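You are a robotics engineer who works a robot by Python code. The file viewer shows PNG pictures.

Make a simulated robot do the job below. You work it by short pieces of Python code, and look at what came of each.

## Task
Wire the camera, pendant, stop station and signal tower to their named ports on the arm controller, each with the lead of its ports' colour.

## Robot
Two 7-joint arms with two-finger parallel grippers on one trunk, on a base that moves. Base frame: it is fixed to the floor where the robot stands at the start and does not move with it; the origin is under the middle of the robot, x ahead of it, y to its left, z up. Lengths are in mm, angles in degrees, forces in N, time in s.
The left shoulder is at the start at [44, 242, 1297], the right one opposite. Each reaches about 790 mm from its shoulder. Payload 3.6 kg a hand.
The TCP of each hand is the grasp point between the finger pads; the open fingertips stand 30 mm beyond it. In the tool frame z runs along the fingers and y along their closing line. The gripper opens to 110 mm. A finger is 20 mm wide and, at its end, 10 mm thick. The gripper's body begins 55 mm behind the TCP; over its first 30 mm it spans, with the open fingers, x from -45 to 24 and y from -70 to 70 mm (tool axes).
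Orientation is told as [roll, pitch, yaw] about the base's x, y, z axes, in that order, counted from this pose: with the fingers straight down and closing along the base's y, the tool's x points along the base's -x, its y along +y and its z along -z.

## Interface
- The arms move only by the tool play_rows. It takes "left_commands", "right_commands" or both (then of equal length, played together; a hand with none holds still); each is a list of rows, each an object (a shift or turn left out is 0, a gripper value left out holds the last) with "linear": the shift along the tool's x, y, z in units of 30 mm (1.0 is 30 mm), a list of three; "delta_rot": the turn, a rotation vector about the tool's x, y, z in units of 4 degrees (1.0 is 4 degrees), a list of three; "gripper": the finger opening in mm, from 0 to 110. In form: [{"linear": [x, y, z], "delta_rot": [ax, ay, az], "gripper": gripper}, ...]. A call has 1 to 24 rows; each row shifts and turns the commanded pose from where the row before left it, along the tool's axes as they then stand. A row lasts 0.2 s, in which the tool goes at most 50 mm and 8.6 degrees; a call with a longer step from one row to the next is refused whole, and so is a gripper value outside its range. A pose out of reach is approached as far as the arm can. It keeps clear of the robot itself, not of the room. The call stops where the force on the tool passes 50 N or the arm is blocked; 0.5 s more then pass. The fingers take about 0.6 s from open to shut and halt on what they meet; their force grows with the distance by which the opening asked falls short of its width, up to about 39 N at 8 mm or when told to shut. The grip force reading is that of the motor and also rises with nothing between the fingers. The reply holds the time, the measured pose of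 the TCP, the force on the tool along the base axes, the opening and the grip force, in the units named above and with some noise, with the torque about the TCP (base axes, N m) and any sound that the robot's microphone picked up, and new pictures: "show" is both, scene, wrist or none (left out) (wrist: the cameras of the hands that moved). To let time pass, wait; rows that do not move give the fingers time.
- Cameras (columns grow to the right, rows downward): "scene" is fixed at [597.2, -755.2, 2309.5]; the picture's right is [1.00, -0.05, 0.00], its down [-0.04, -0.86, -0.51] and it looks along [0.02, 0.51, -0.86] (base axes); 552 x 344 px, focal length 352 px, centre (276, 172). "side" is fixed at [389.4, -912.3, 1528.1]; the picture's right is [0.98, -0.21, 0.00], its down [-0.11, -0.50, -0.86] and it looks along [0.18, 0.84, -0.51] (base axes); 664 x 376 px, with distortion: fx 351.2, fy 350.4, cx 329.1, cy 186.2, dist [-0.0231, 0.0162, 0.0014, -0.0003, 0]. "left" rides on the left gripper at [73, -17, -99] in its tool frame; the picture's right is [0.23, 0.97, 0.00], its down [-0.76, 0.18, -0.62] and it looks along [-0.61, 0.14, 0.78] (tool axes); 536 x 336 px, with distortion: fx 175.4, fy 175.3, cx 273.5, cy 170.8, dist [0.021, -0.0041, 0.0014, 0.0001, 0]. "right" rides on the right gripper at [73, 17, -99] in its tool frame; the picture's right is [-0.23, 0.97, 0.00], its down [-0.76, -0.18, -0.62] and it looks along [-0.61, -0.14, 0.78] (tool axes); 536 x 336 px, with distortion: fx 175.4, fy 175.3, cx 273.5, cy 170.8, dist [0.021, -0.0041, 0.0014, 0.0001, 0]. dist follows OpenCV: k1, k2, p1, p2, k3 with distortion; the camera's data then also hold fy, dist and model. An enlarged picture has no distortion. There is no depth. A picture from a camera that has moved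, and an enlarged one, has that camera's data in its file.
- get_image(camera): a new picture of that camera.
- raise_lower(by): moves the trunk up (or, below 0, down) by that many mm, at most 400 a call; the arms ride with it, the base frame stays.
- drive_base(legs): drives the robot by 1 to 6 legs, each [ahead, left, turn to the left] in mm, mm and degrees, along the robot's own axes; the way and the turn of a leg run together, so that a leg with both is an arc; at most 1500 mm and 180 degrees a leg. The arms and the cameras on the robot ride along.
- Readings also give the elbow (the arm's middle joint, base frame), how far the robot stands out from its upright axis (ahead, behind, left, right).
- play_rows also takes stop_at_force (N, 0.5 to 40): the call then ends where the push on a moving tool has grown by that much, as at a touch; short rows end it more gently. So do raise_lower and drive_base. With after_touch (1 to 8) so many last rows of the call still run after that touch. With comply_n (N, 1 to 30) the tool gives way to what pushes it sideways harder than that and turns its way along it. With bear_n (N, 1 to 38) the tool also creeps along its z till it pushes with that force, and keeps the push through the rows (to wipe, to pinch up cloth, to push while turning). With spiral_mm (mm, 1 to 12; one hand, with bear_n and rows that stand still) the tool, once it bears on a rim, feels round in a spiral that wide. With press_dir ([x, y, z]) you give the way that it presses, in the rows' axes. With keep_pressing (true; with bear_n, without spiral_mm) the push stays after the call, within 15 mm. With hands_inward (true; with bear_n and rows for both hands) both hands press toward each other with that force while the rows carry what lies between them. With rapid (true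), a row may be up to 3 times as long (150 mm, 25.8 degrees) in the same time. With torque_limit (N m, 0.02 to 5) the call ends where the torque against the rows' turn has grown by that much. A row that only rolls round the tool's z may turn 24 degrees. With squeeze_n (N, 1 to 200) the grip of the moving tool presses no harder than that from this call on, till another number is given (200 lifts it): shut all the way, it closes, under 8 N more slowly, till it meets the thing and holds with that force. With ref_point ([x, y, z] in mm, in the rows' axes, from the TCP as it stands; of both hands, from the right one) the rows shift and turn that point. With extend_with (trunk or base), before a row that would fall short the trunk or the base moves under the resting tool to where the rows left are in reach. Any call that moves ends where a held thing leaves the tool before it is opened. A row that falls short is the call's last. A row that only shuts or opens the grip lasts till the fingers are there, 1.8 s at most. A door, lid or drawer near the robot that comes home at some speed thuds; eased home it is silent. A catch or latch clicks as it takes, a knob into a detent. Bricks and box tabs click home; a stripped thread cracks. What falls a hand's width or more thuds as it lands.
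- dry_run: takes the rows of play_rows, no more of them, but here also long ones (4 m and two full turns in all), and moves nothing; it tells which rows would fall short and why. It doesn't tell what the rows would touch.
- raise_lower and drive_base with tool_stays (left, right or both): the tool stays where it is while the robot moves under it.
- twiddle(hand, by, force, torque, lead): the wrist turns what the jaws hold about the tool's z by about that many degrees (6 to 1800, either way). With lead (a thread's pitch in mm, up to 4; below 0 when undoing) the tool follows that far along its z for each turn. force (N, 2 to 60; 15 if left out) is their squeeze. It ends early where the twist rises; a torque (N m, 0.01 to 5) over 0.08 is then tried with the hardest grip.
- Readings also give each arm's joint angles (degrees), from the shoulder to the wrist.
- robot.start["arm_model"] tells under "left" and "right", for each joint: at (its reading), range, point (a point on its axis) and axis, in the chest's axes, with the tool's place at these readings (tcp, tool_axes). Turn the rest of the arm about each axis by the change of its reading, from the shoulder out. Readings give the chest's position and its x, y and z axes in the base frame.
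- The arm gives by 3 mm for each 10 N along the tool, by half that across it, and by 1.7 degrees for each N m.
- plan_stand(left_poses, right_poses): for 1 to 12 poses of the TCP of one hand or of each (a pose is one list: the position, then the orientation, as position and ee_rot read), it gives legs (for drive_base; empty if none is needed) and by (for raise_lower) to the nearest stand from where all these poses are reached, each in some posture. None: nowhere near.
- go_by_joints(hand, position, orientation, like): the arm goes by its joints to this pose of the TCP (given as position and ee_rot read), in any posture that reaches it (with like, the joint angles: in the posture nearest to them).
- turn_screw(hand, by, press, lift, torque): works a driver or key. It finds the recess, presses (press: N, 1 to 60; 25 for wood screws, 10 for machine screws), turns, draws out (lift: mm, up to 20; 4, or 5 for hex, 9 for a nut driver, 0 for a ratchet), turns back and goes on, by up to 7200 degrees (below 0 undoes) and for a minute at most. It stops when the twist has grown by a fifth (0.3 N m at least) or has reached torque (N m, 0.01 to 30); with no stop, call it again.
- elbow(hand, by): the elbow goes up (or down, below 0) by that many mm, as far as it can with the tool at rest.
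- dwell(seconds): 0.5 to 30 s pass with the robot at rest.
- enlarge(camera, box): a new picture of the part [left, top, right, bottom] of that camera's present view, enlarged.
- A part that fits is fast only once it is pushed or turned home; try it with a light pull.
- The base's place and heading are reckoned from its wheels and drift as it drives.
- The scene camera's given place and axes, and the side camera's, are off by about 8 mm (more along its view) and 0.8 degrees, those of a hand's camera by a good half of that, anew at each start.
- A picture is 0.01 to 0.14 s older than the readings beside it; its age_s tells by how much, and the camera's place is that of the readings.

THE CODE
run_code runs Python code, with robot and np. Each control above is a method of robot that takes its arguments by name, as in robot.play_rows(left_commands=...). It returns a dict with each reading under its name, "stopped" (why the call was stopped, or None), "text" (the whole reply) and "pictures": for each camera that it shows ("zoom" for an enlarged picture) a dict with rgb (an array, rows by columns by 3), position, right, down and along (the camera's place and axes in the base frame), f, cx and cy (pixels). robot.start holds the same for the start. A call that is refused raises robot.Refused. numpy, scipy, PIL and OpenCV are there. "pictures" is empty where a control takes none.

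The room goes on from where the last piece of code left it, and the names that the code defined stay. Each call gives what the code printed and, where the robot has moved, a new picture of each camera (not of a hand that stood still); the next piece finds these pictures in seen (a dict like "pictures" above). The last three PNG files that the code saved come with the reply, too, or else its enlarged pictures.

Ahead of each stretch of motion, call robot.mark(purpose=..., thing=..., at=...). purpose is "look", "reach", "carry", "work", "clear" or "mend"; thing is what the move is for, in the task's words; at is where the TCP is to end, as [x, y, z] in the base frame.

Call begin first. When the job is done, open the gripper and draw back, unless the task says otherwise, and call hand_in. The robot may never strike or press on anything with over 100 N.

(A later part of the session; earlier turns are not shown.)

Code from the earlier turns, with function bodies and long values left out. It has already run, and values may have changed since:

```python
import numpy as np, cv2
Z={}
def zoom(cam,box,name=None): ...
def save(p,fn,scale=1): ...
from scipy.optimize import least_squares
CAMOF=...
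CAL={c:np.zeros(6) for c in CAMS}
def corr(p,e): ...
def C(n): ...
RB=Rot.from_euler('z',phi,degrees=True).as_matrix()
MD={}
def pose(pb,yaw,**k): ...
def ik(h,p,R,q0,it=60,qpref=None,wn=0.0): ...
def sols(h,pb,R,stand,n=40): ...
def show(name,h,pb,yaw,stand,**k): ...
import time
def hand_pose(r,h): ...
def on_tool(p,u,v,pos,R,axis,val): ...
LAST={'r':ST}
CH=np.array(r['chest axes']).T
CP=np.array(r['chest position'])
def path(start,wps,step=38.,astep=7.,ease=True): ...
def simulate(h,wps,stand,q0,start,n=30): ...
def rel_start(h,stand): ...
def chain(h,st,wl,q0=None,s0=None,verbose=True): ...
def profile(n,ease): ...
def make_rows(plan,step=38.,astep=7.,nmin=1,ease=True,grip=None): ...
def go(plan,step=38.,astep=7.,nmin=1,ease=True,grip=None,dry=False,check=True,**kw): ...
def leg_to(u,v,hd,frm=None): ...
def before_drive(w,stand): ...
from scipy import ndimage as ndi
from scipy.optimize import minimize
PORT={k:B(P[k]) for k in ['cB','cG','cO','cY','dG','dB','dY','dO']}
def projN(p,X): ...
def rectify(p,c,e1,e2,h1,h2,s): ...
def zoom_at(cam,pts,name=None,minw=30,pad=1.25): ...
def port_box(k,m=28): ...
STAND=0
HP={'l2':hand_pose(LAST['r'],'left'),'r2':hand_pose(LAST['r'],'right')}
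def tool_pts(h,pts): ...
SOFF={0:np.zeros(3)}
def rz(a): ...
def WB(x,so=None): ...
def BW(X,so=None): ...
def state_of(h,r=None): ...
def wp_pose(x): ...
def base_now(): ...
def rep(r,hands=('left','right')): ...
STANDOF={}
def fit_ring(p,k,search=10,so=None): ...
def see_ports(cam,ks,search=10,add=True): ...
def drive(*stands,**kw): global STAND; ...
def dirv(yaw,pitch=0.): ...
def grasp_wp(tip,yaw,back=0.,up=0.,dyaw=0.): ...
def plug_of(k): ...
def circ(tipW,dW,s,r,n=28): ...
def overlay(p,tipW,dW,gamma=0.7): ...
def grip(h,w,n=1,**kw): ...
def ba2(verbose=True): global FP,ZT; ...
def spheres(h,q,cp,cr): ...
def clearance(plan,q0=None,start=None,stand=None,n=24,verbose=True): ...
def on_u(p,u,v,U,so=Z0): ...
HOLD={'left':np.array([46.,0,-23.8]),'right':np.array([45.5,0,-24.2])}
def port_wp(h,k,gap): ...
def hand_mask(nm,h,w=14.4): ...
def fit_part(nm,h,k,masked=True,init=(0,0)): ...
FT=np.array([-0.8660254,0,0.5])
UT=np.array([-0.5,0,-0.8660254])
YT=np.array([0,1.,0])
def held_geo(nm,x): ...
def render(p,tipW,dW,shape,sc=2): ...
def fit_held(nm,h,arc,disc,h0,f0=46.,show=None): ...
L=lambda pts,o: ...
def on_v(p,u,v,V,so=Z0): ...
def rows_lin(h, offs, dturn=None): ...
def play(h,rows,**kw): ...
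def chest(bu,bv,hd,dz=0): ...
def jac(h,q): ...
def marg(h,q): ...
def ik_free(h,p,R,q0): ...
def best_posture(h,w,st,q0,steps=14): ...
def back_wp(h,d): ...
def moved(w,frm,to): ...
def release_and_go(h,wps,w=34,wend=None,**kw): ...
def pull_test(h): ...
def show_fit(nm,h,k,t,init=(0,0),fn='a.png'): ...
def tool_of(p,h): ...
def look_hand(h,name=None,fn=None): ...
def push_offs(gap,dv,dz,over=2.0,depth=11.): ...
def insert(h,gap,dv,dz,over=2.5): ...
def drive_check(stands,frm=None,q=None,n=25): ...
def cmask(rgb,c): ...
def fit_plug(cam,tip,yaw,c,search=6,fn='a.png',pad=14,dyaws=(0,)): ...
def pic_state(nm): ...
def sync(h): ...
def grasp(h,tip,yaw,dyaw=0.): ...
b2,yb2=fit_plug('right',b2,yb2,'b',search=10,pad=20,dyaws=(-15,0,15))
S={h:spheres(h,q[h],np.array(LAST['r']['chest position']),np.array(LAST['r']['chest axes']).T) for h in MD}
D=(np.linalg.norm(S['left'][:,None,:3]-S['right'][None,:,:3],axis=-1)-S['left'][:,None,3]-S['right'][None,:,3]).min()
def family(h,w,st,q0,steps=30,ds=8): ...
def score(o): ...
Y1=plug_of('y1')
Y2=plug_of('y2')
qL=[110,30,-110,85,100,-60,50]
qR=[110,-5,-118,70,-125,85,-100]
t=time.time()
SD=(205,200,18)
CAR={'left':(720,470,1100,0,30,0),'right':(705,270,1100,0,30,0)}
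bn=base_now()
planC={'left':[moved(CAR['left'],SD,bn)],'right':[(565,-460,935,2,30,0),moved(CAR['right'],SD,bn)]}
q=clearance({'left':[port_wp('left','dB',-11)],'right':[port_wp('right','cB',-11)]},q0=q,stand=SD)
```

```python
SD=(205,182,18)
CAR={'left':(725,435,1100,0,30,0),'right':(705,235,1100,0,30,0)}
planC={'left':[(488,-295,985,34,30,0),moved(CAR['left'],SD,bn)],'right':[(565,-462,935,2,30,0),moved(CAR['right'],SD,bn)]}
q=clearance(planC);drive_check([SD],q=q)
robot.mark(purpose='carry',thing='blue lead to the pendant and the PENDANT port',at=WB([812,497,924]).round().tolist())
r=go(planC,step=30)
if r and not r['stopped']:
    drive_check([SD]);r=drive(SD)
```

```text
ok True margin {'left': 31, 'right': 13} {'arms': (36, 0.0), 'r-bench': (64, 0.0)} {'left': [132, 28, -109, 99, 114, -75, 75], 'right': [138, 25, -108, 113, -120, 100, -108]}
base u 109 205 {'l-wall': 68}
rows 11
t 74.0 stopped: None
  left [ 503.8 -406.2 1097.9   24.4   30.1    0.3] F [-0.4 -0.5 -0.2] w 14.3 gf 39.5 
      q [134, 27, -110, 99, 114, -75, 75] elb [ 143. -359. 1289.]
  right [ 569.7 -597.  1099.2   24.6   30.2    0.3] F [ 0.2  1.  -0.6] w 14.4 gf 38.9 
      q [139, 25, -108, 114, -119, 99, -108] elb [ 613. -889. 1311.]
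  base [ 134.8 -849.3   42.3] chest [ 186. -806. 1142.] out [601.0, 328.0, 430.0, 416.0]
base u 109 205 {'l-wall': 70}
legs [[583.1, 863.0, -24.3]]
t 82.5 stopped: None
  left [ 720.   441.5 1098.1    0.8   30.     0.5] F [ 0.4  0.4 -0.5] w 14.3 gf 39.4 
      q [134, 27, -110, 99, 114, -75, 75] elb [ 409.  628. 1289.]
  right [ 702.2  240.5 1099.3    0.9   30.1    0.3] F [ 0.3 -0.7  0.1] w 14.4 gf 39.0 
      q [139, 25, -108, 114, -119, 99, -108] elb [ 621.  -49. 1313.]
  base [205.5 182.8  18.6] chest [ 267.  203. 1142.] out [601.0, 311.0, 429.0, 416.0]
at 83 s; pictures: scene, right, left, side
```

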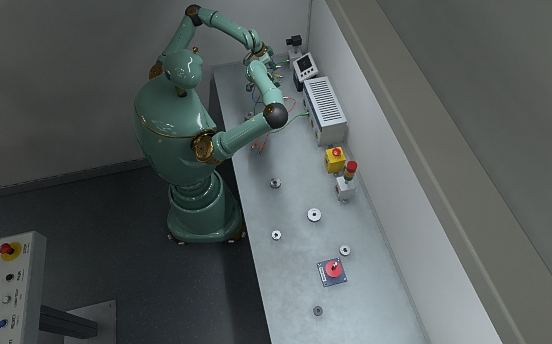

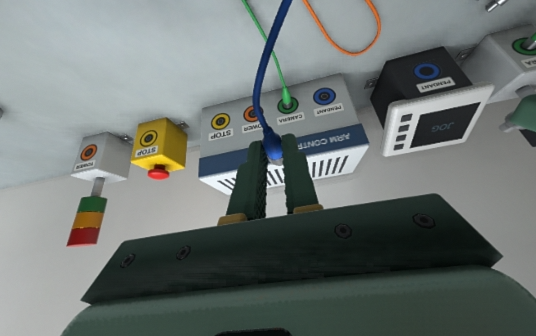

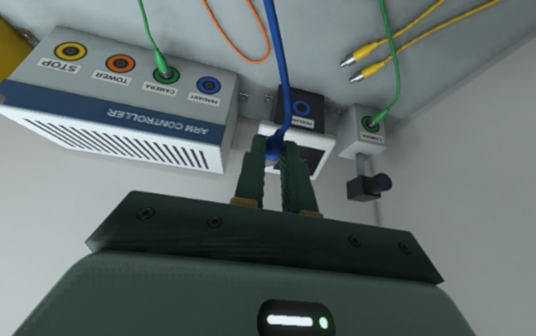

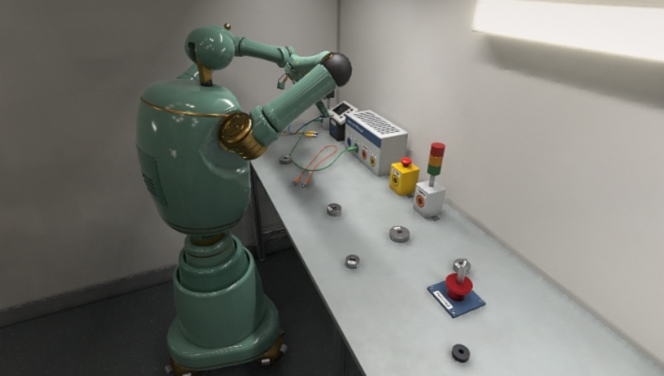

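```python
def coarse(picks):
    ps={h:corr(robot.get_image(camera=h)['pictures'][h],CAL[h]) for h in picks}
    s=least_squares(lambda so:np.concatenate([projN(ps[h],WB(PORT[k],so))-np.array(uv)-.5 for h in picks for k,uv in picks[h].items()]),SOFF[STAND],loss='soft_l1')
    SOFF[STAND]=s.x;print('coarse',s.x,np.abs(s.fun).max().round(1))
coarse({'left':dict(cY=(71,50),cO=(121,63),cB=(208,85),dB=(302,108)),'right':dict(dO=(89,152),dY=(149,137),cY=(220,120),cB=(324,96),dB=(427,71))})
v=see_ports('left',['dB','cB','cO','cY'],search=4);v2=see_ports('right',['dB','cB','dY','dO'],search=4);save(np.concatenate([v,v2],0),'a.png')
ba2()
def finger_mask(nm,w=14.4,sc=2):
    p=C(nm);pos,R=HP[nm];m=np.zeros((p['rgb'].shape[0]*sc,p['rgb'].shape[1]*sc),np.uint8)
    sg=-1 if CAMOF[nm]=='left' else 1
    pts=[(x,sg*y,z) for x in(-10.5,10.5) for y in(w/2-0.5,w/2+12) for z in(-40,30)]
    uv=projN(p,pos+np.array(pts,float)@R.T)*sc;cv2.fillConvexPoly(m,cv2.convexHull(np.round(uv).astype(np.int32)),1);return m
def fit_in_hand(h,c,prior=None,sf=1.0,sh=1.0):
    prior=HOLD[h] if prior is None else prior
    nm='held_%d'%len(Z);p=zoom(h,[245,118,305,178],nm);CAMOF[nm]=h;STANDOF[nm]=STAND;HP[nm]=tool_of(p,h);p=C(nm);pos,R=HP[nm]
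    I=ndi.gaussian_filter(p['rgb'].astype(np.float32),(0.8,0.8,0));V=I.max(-1);fm=finger_mask(nm,sc=1)
    def frame(x):
        t,d=held_geo(nm,x);y=R@YT;y=y-d*(y@d);y/=np.linalg.norm(y);return t,d,y,np.cross(d,y)*np.sign(np.cross(d,y)@(R@UT))
    def ring(x,s,r,aa):
        t,d,y,up=frame(x);return projN(p,t-s*d+np.asarray(r)[...,None]*(np.cos(aa)[...,None]*up+np.sin(aa)[...,None]*y))
    def samp(A,uv): return cv2.remap(A,(uv[...,0]-.5).astype(np.float32),(uv[...,1]-.5).astype(np.float32),cv2.INTER_LINEAR)
    a1=np.radians(np.linspace(-80,80,50))[None];a2=np.radians(np.linspace(-100,100,40))[None];o=np.ones_like
    def arc_score(x):
        uv=ring(x,23,7.7*o(a1),a1);ok=samp(fm,uv)==0
        s=(np.minimum(samp(V,ring(x,23,7.1*o(a1),a1)),samp(V,ring(x,23,8.3*o(a1),a1)))-samp(V,uv))
        return np.clip(s,-20,60)[ok].sum()/50
    def disc_score(x):
        A=np.stack([samp(I,ring(x,55,r*o(a2),a2))[0] for r in(2.6,3.3,4.0)]);e=np.linalg.norm(A[1]-A[0],axis=-1)+np.linalg.norm(A[1]-A[2],axis=-1)+np.linalg.norm(A[2]-A[0],axis=-1)
        return np.clip(e,0,50).mean()
    best=max(([prior[0]+df,dy,prior[2],0,0] for df in np.arange(-7,7.1,0.4) for dy in np.arange(-2,2.1,0.4)),key=arc_score)
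    x=np.array(best,float)
    s=minimize(lambda z:-arc_score([z[0],z[1],prior[2],0,0]),x[:2],method='Nelder-Mead',options=dict(xatol=0.02,fatol=1e-3,initial_simplex=x[:2]+np.array([[0,0],[.3,0],[0,.3]])));x[:2]=s.x
    # slide along the line of sight to weigh the two priors
    t,d=held_geo(nm,x);cen=t-23*d+7.7*(R@UT);los=R.T@(cen-p['position']);los=np.array([los@FT,los@YT,los@UT]);los/=np.linalg.norm(los)
    k=-((x[0]-prior[0])*los[0]/sf**2)/(los[0]**2/sf**2+los[2]**2/sh**2);x[:3]+=k*los
    print(h,'arc score %.1f'%-s.fun,'hold',x[:3],'prior',prior)
    t,d=held_geo(nm,x);return x[:3],overlay(p,t,d,0.6)[:,236:836],nm
a=fit_in_hand('left','b');b=fit_in_hand('right','b');save(np.concatenate([a[1],b[1]],1),'b.png')
p=zoom('side',[255,70,365,195]);save(p,'c.png',2)
```

```text
coarse [11.4  -8.38 -0.3 ] 1.7
left dB seen minus map [ 0.   -2.01 -0.34] radii [10.75, 17.75]
left cB seen minus map [ 0.   -1.27 -0.34] radii [4.75, 5.75, 10.75, 18.0, 21.0]
left cO seen minus map [ 0.   -1.53 -0.57] radii [5.0, 5.75, 11.0, 18.0, 21.0]
left cY seen minus map [-0.   -2.   -0.68] radii [5.0, 5.75, 11.0, 18.0, 21.25]
right dB seen minus map [ 0.   -1.64  2.37] radii [10.75, 17.75]
right cB seen minus map [ 0.   -0.22  1.87] radii [4.75, 5.75, 10.75, 17.75, 20.75]
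right dY seen minus map [0.   1.12 0.37] radii [4.75, 5.75, 10.75, 17.75, 21.0]
right dO seen minus map [-0.    1.37 -0.11] radii [4.75, 5.75, 10.75, 17.75, 21.0]
rms 0.38 table 849.6 +- 0.4 port z 900.0 fp [ 0.8   9.68 29.16]
stand 3 [12.37 -8.8  -0.44] +- [1.   1.07 0.14]
left [ 0.1  -1.9  -1.37 -0.02  0.   -0.07] +- [0.28 0.37 0.48 0.08 0.1  0.07]
right [-0.57 -2.27  4.79  0.28 -0.08  0.57] +- [0.26 0.38 0.48 0.09 0.1  0.07]
cB [869.28 321.01 900.02]; cG [869.04 250.96 900.03]; cO [868.92 180.96 900.02]; cY [868.71 111.02 900.01]; dG [870.11 645.49 900.05]; dB [869.76 496.09 900.  ]; dY [868.27 -53.85 900.01]; dO [ 867.95 -203.9   899.97]; 
outliers []
left arc score 25.0 hold [ 45.15   0.21 -24.34] prior [ 45.51   0.   -23.59]
right arc score 33.2 hold [ 45.41  -0.16 -26.3 ] prior [ 45.8   0.  -25.5]
at 83 s; pictures: a.png, b.png, c.png
```

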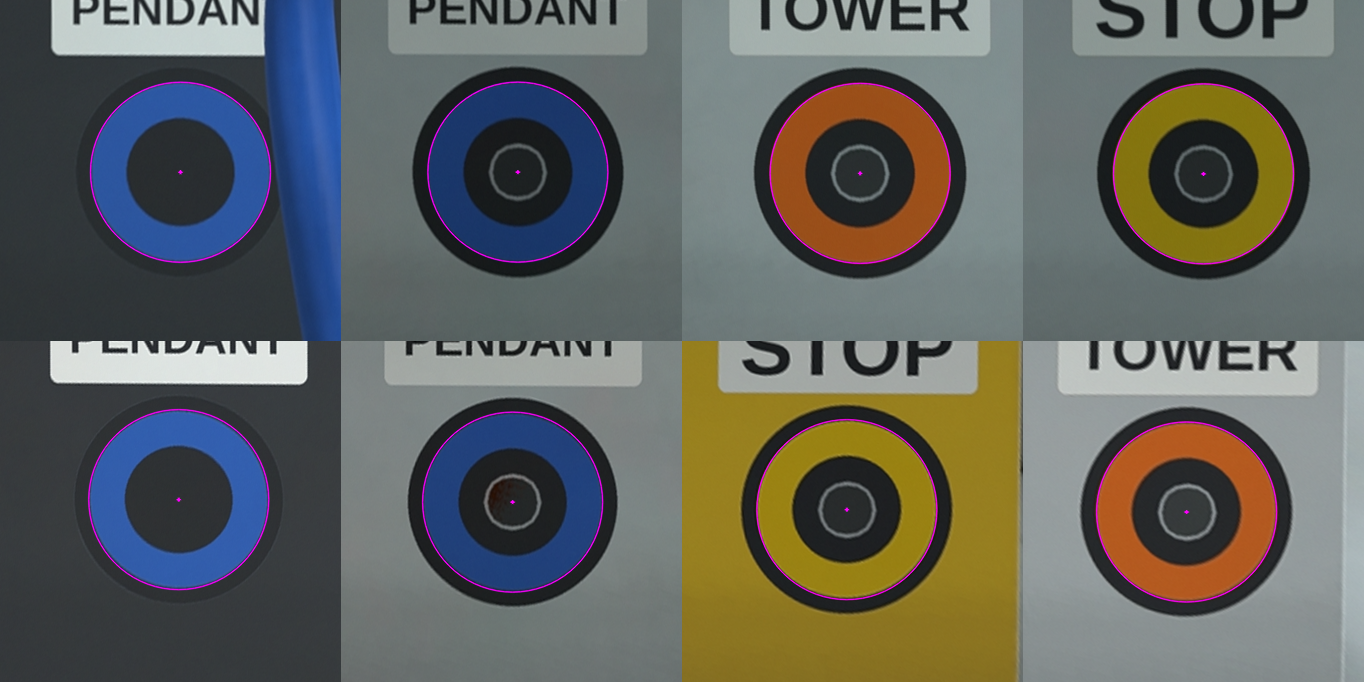

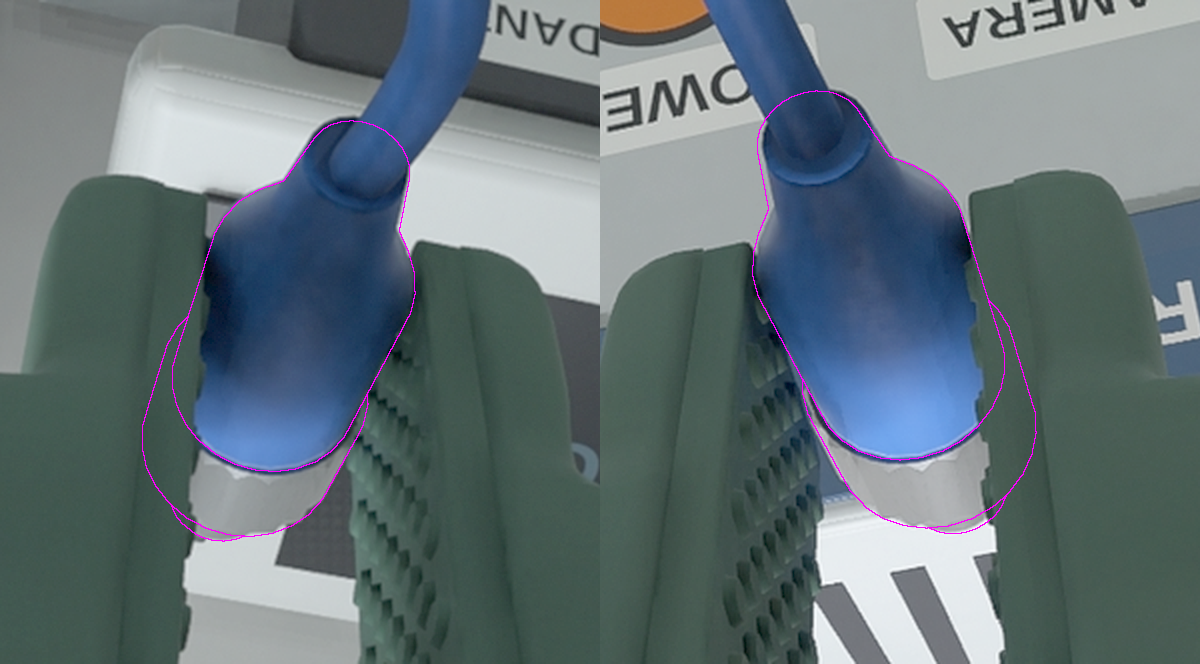

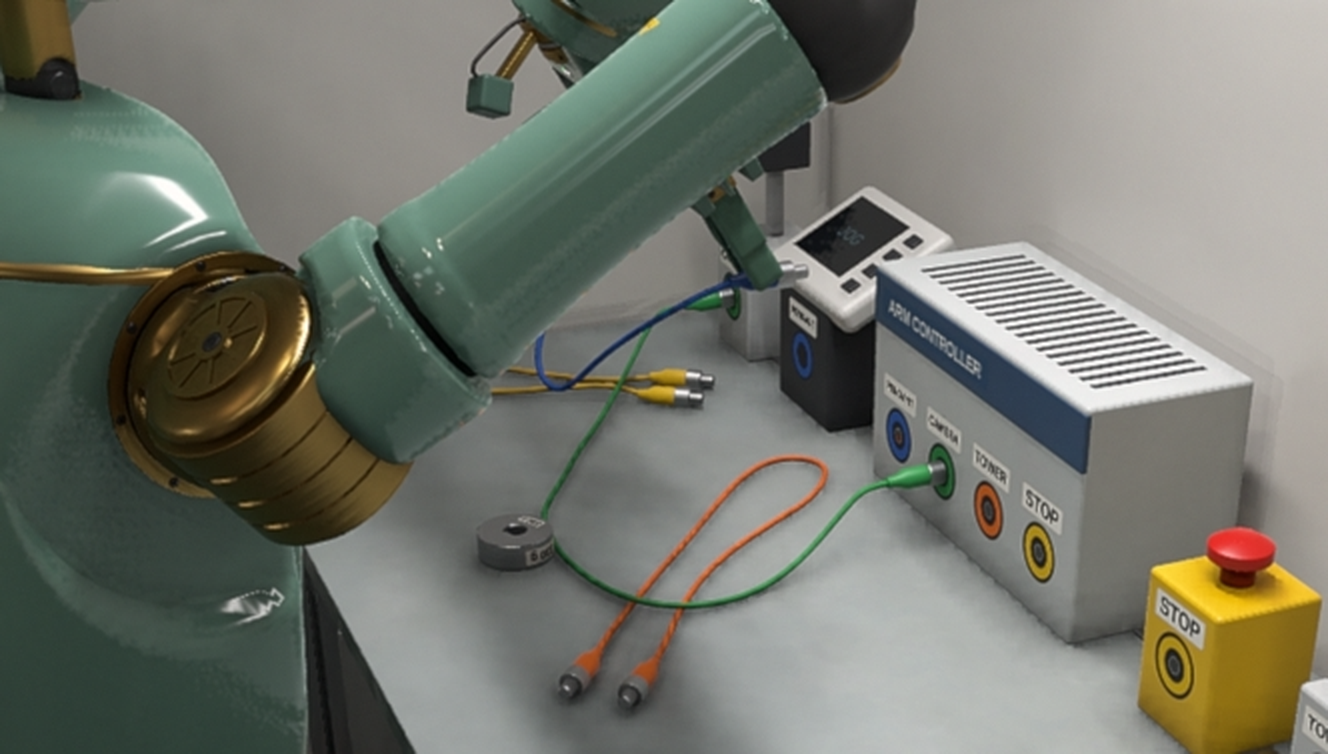

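```python
HOLD['left']=a[0];HOLD['right']=b[0]
def port_wp(h,k,gap):
    p=PORT[k]-HOLD[h]-[gap,0,0];return (p[0],p[1],p[2],-0.15,30,0)
sync('left');sync('right')
plan={'left':[(770,488,965,0,30,0),port_wp('left','dB',10)],'right':[(765,308,965,0,30,0),port_wp('right','cB',10)]}
q=clearance(plan)
r=go(plan,step=24)
def aim(h,k,fn='a.png'):
    nm=look_hand(h);c,uv,pts=fit_part(nm,h,k);pos,R=HP[nm];t=HOLD[h];tip=pos+R@(t[0]*FT+t[1]*YT+t[2]*UT);e=c-BW(tip)
    print(h,'port minus tip',e,'state',pic_state(nm))
    im=overlay(C(nm),tip,R@FT)
    for _,u,v in pts: cv2.circle(im,(int(u*2),int(v*2)),1,(255,255,0),-1)
    if fn: save(im[130:590,310:770],fn,2)
    return e
el=aim('left','dB');er=aim('right','cB','b.png')
p=zoom('side',[315,115,370,160]);save(p,'c.png',2);ps=corr(p,CAL['side'])
```

```text
ok True margin {'left': 33, 'right': 30} {'arms': (61, 1.0), 'l-wall': (54, 0.46), 'l-pend': (29, 1.0), 'r-ctl': (30, 1.0)} {'left': [108, 22, -112, 74, 98, -57, 55], 'right': [112, 7, -116, 79, -129, 82, -108]}
rows 11
t 85.2 stopped: None
  left [815.2 496.3 925.1  -0.1  30.1   0.2] F [ 0.4 -0.6 -0.4] w 14.3 gf 38.9 
      q [108, 22, -112, 74, 97, -57, 56] elb [ 468.  614. 1165.]
  right [813.5 320.1 927.   -0.3  29.9  -0.1] F [-0.1 -0.2 -0.6] w 14.4 gf 39.3 
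      q [113, 8, -116, 79, -128, 81, -107] elb [ 663.   54. 1190.]
  base [207.6 175.5  18.2] chest [ 270.  195. 1142.] out [709.0, 311.0, 413.0, 329.0]
dB n 35 free [-0.03 -0.62 -1.5 ] on mapped face [ 0.   -0.62 -1.52] rms 0.067
left port minus tip [10.46 -1.46 -1.15] state [814.14 496.77 924.02  -0.15  29.96   0.17]
cB n 55 free [-0.07 -1.28 -0.62] on mapped face [ 0.   -1.29 -0.65] rms 0.062
right port minus tip [9.65 0.47 0.45] state [814.21 319.64 925.36  -0.2   29.87  -0.13]
at 85 s; pictures: scene, right, left, side, a.png, b.png, c.png
```

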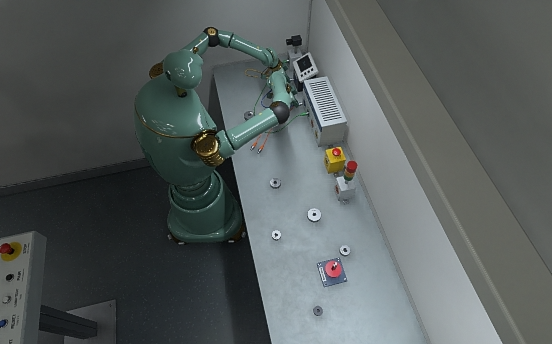

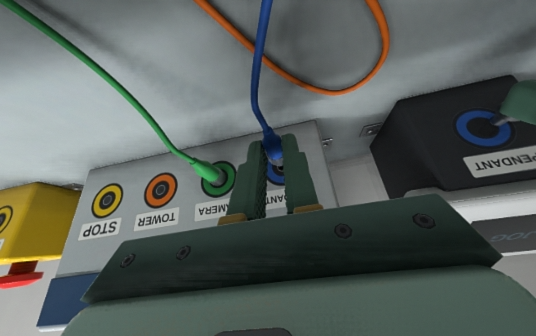

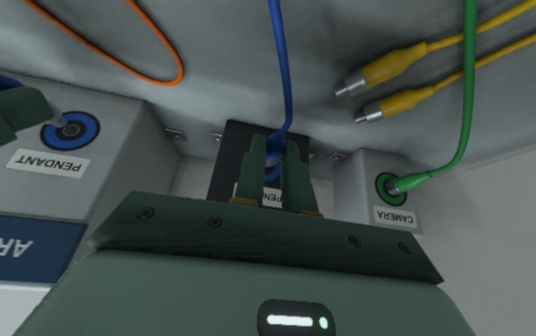

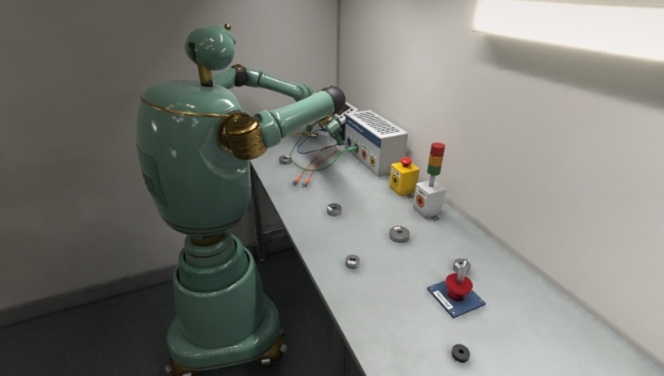

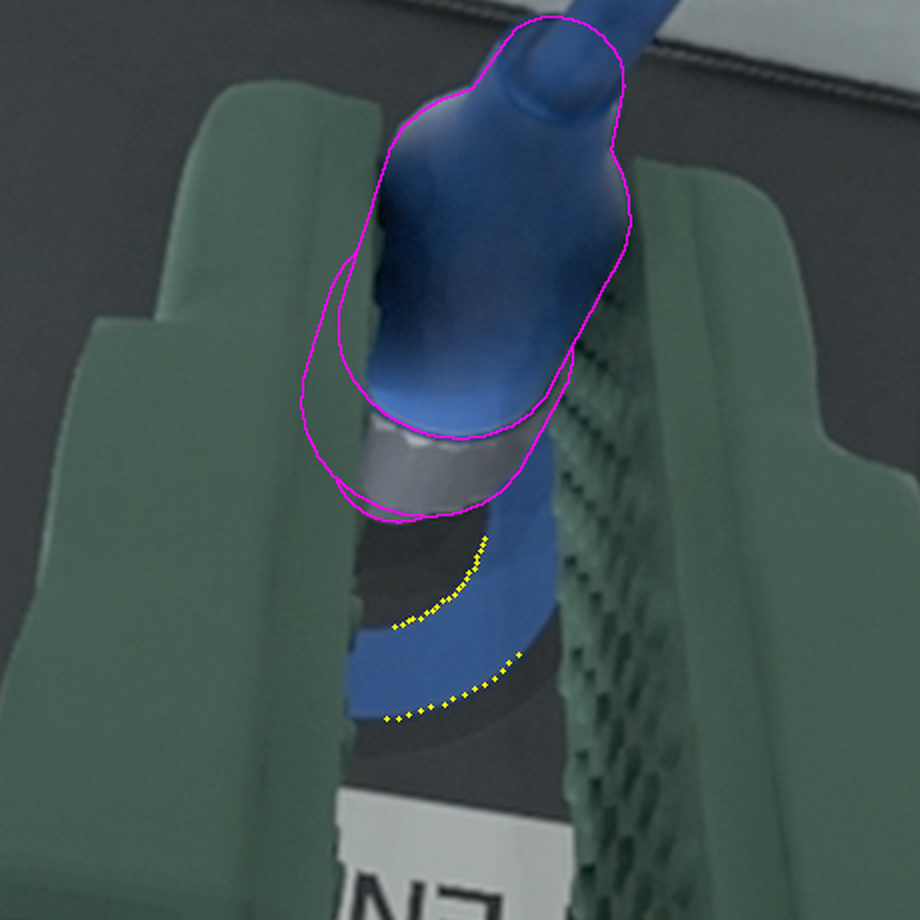

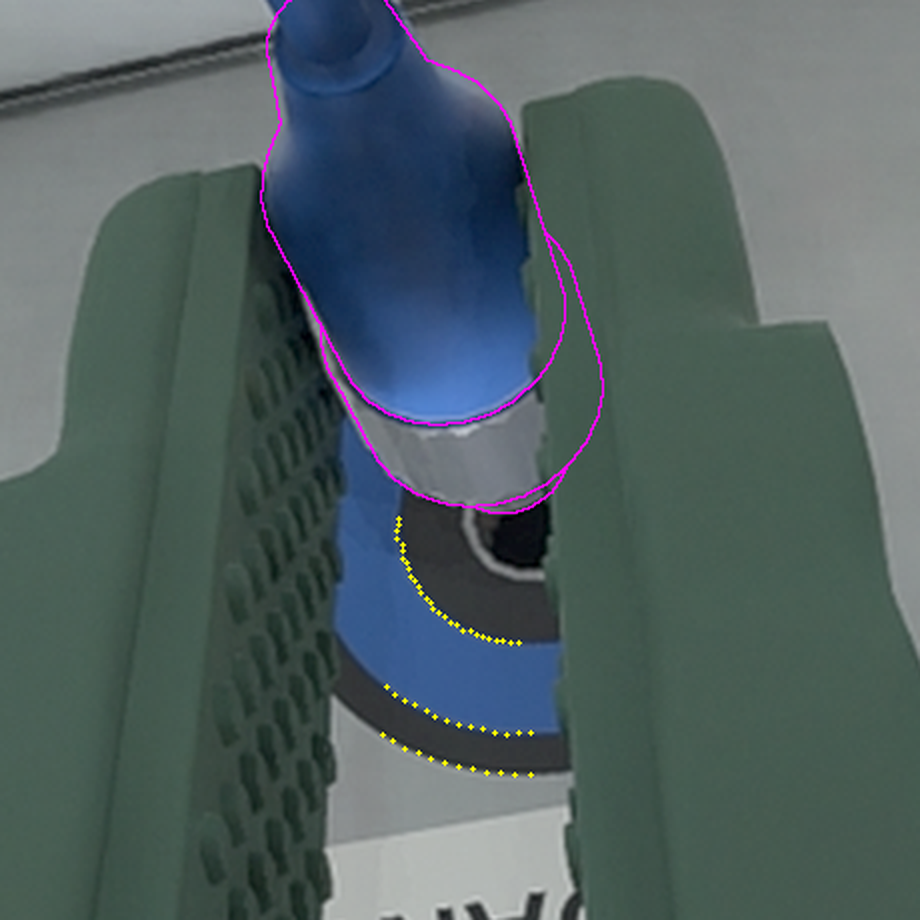

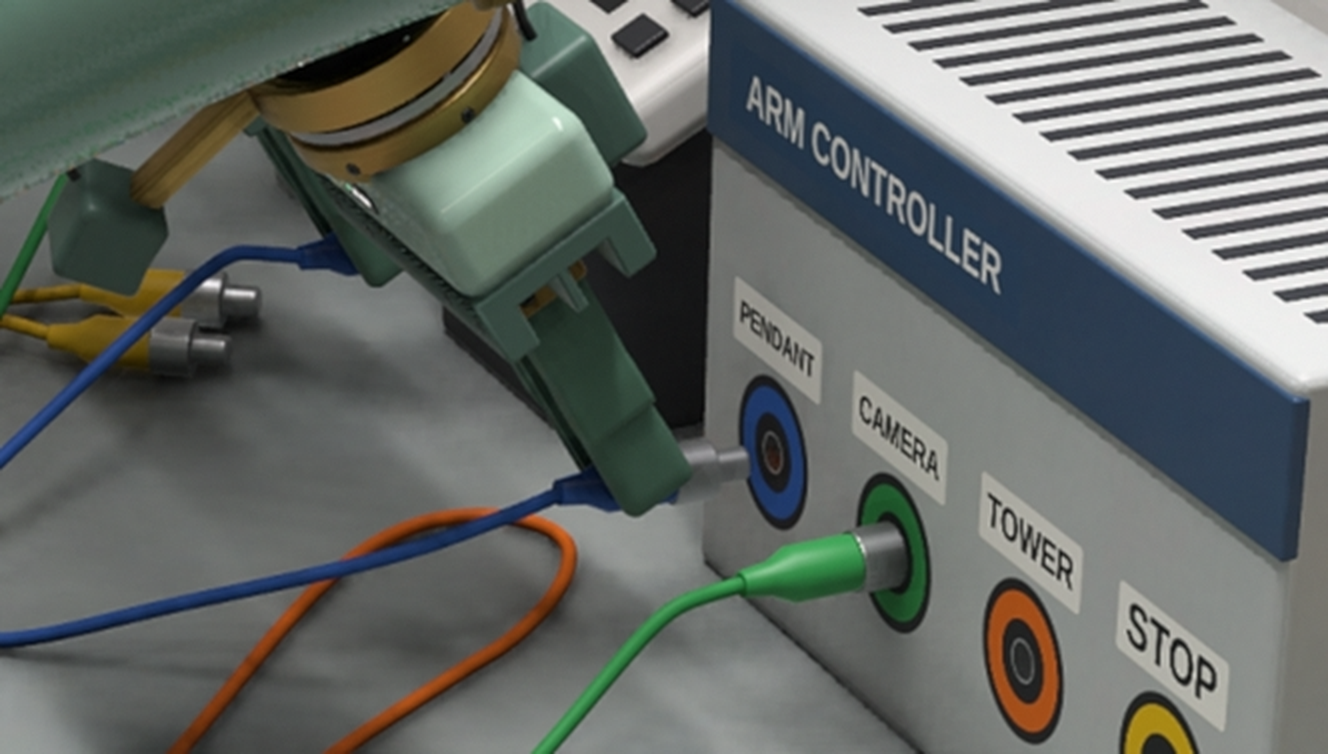

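```python
def cross(cam,k,e,fn):
    nm='x_%d'%len(Z);zoom_at(cam,[WB(PORT[k]+[a,b,c]) for a in(-35,0) for b in(-26,26) for c in(-26,26)],nm,pad=1.0);STANDOF[nm]=STAND
    X,uv,pk,vis=fit_ring(C(nm),k,4);c=BW(X);t=WB(c-e);im=overlay(C(nm),t,WB(c+[1,0,0])-WB(c));cv2.circle(im,tuple(np.round(uv*2).astype(int)),3,(255,255,0),-1);save(im,fn)
cross('right','dB',el,'a.png');cross('left','cB',er,'b.png')
```

```text
at 85 s; pictures: a.png, b.png
```

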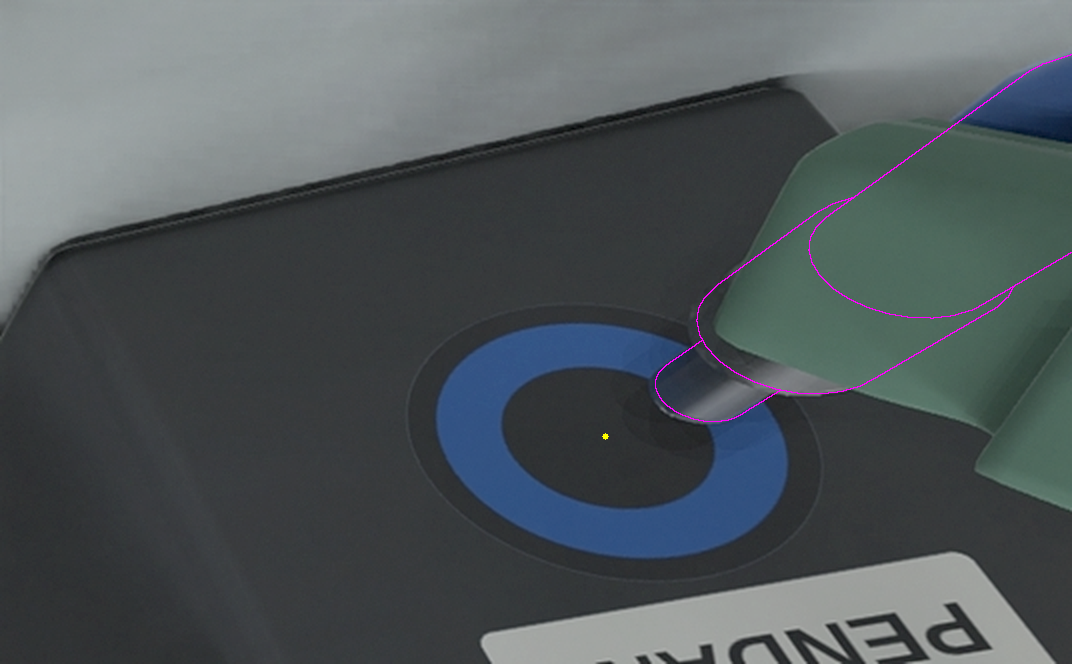

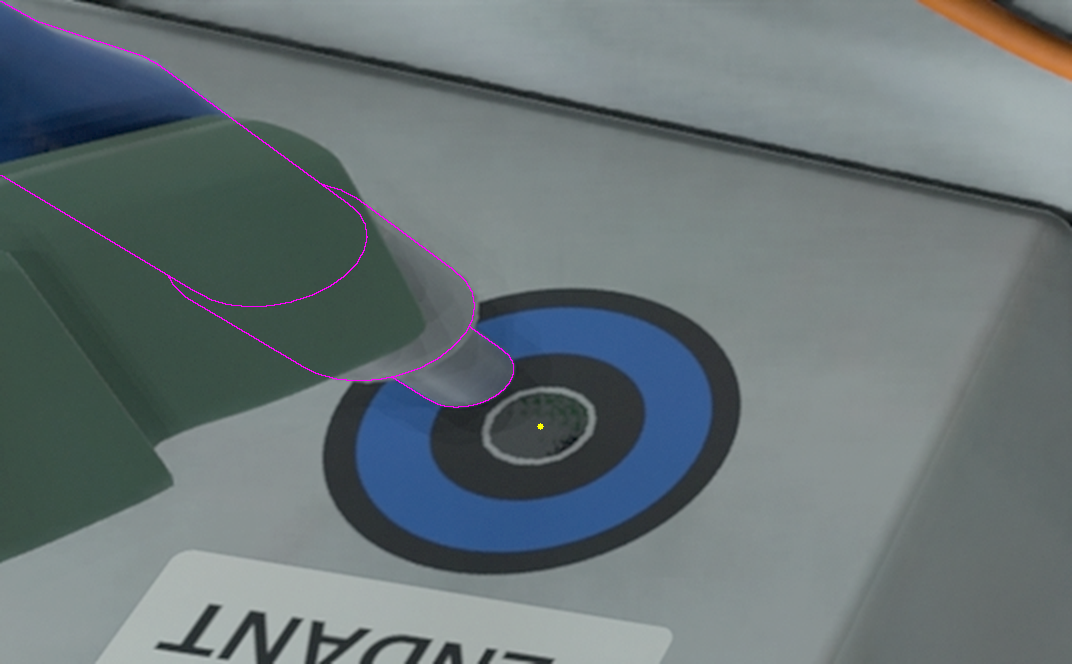

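```python
robot.mark(purpose='work',thing='blue lead into the pendant',at=WB(port_wp('left','dB',-11)[:3]).round().tolist())
okl=insert('left',10.1,-1.3,-1.1);print(okl)
if okl:
    r=pull_test('left')
    er=aim('right','cB','b.png')
    nm='x';p=zoom_at('right',[WB(PORT['dB']+[a,b,c]) for a in(-35,0) for b in(-26,26) for c in(-26,26)],pad=1.0);save(p,'a.png',2)
```

```text
t 87.6 stopped: None
  left [836.1 493.8 924.8   0.1  29.4   0.3] F [-8.8  0.6 -1.2] w 14.3 gf 39.3 
      q [106, 18, -110, 66, 101, -58, 50] elb [ 478.  595. 1156.]
  base [207.5 175.5  18.2] chest [ 269.  196. 1142.] out [727.0, 311.0, 392.0, 329.0]
  >> heard: snap
depth 10.8 [-0.07, 0.27, 0.05]
True
t 89.0 stopped: None
  left [835.8 493.9 924.3  -0.1  30.3   0.2] F [ 3.6  0.3 -0.5] w 14.3 gf 38.8 
      q [106, 19, -110, 67, 100, -58, 51] elb [ 478.  599. 1158.]
  base [207.6 175.5  18.2] chest [ 271.  195. 1142.] out [727.0, 311.0, 395.0, 329.0]
moved [-0.29  0.06 -0.5  -0.2   0.9  -0.18]
cB n 54 free [-0.14 -1.39 -0.62] on mapped face [ 0.   -1.41 -0.68] rms 0.075
right port minus tip [9.14 0.59 0.51] state [814.66 319.42 925.32  -0.22  29.86  -0.12]
at 89 s; pictures: scene, left, side, b.png, a.png
```

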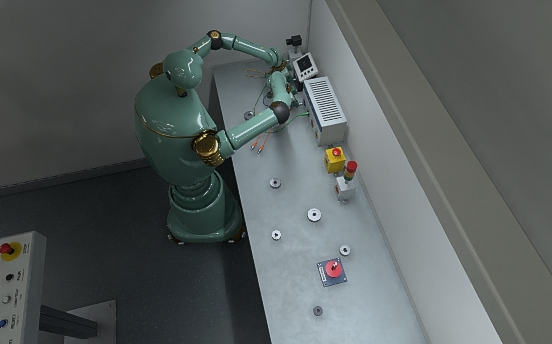

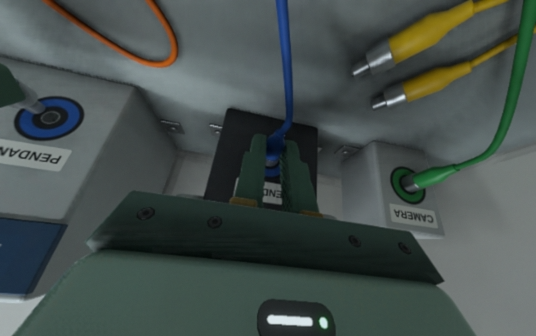

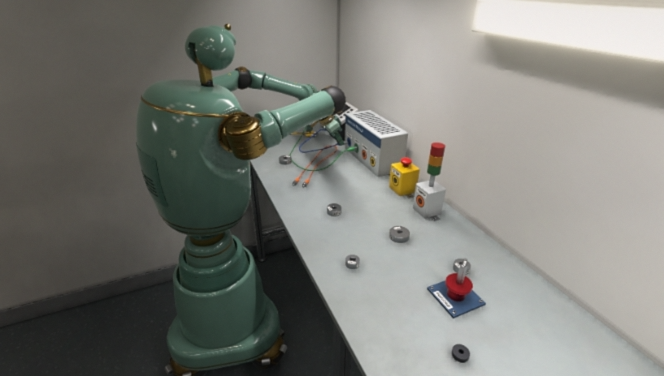

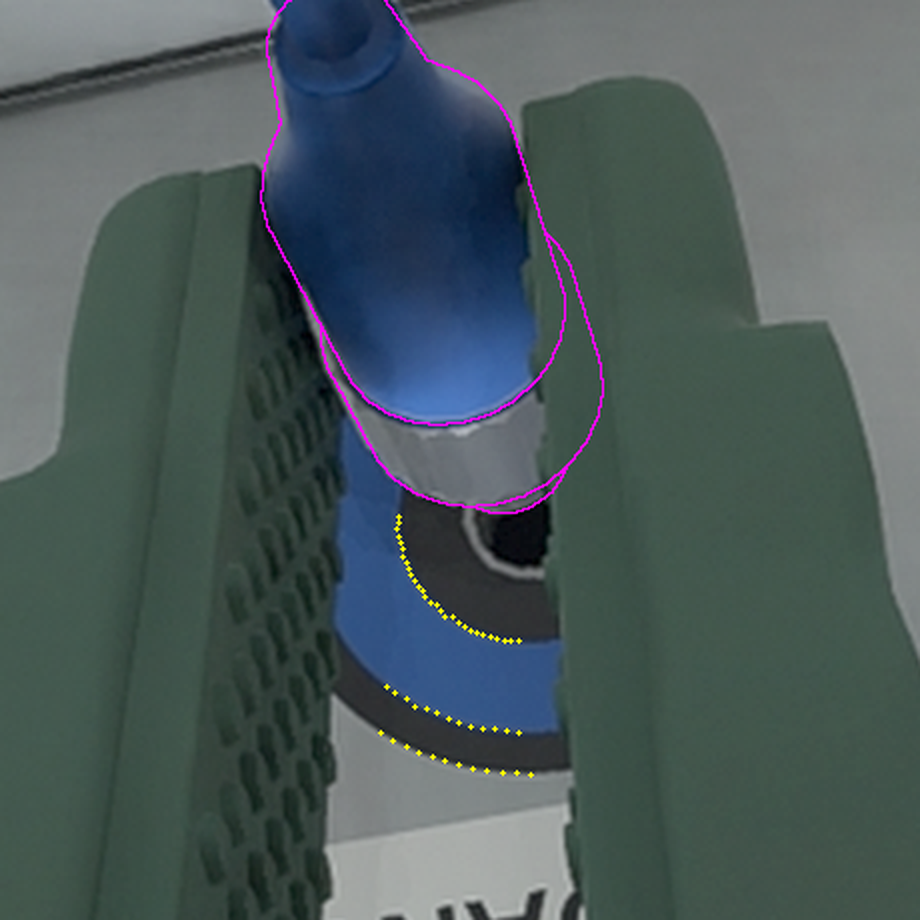

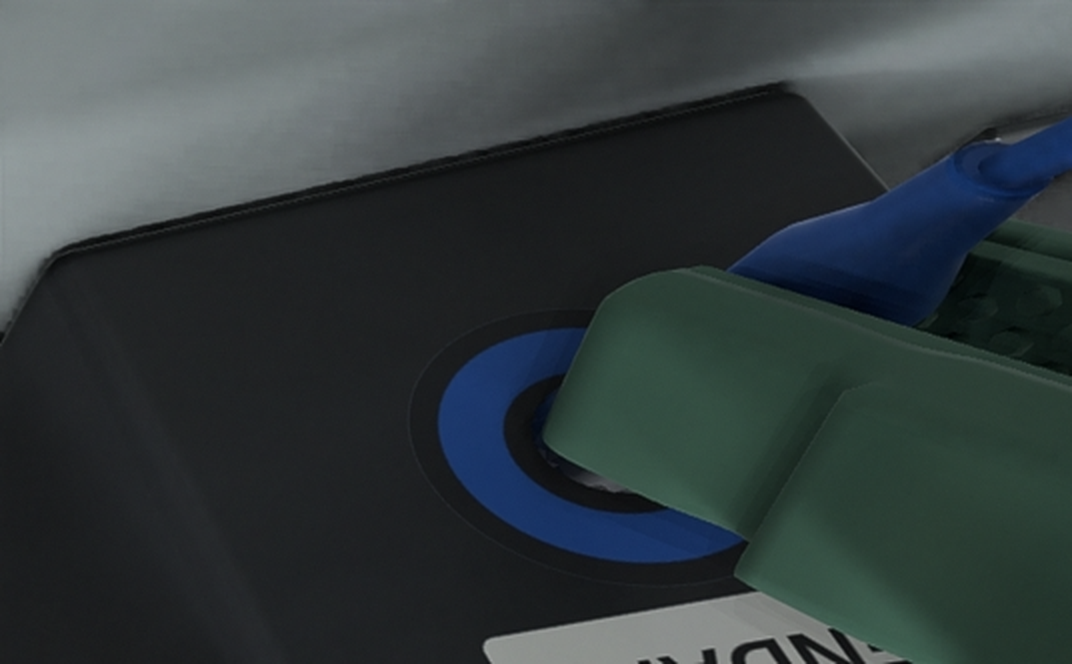

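```python
robot.mark(purpose='work',thing='blue lead into the PENDANT port of the controller',at=WB(port_wp('right','cB',-11)[:3]).round().tolist())
okr=insert('right',9.5,0.4,0.3);print(okr)
if okr: r=pull_test('right')
p=zoom('side',[315,115,370,160]);save(p,'c.png',2)
sd3=corr(robot.get_image(camera='side')['pictures']['side'],CAL['side'])
p=zoom('side',[130,130,290,290]);save(p,'a.png',2);pt=corr(p,CAL['side'])
p=zoom('left',[320,0,536,200]);save(p,'b.png',2)
```

```text
t 91.4 stopped: None
  right [832.5 320.3 928.1  -0.2  29.3  -0.2] F [-10.2  -1.3   2. ] w 14.4 gf 39.1 
      q [112, 7, -116, 73, -126, 80, -112] elb [ 659.   55. 1183.]
  base [207.5 175.5  18.2] chest [ 270.  194. 1142.] out [727.0, 311.0, 395.0, 326.0]
  >> heard: snap
depth 9.2 [-0.11, 0.2, -0.09]
True
t 92.9 stopped: None
  right [832.4 320.  927.6  -0.1  30.1   0.1] F [ 1.7  2.5 -0.4] w 14.4 gf 39.1 
      q [112, 7, -116, 75, -127, 80, -110] elb [ 662.   56. 1187.]
  base [207.6 175.5  18.2] chest [ 271.  195. 1142.] out [727.0, 311.0, 395.0, 328.0]
moved [-0.06 -0.29 -0.5   0.15  0.8   0.26]
at 93 s; pictures: scene, right, side, c.png, a.png, b.png
```

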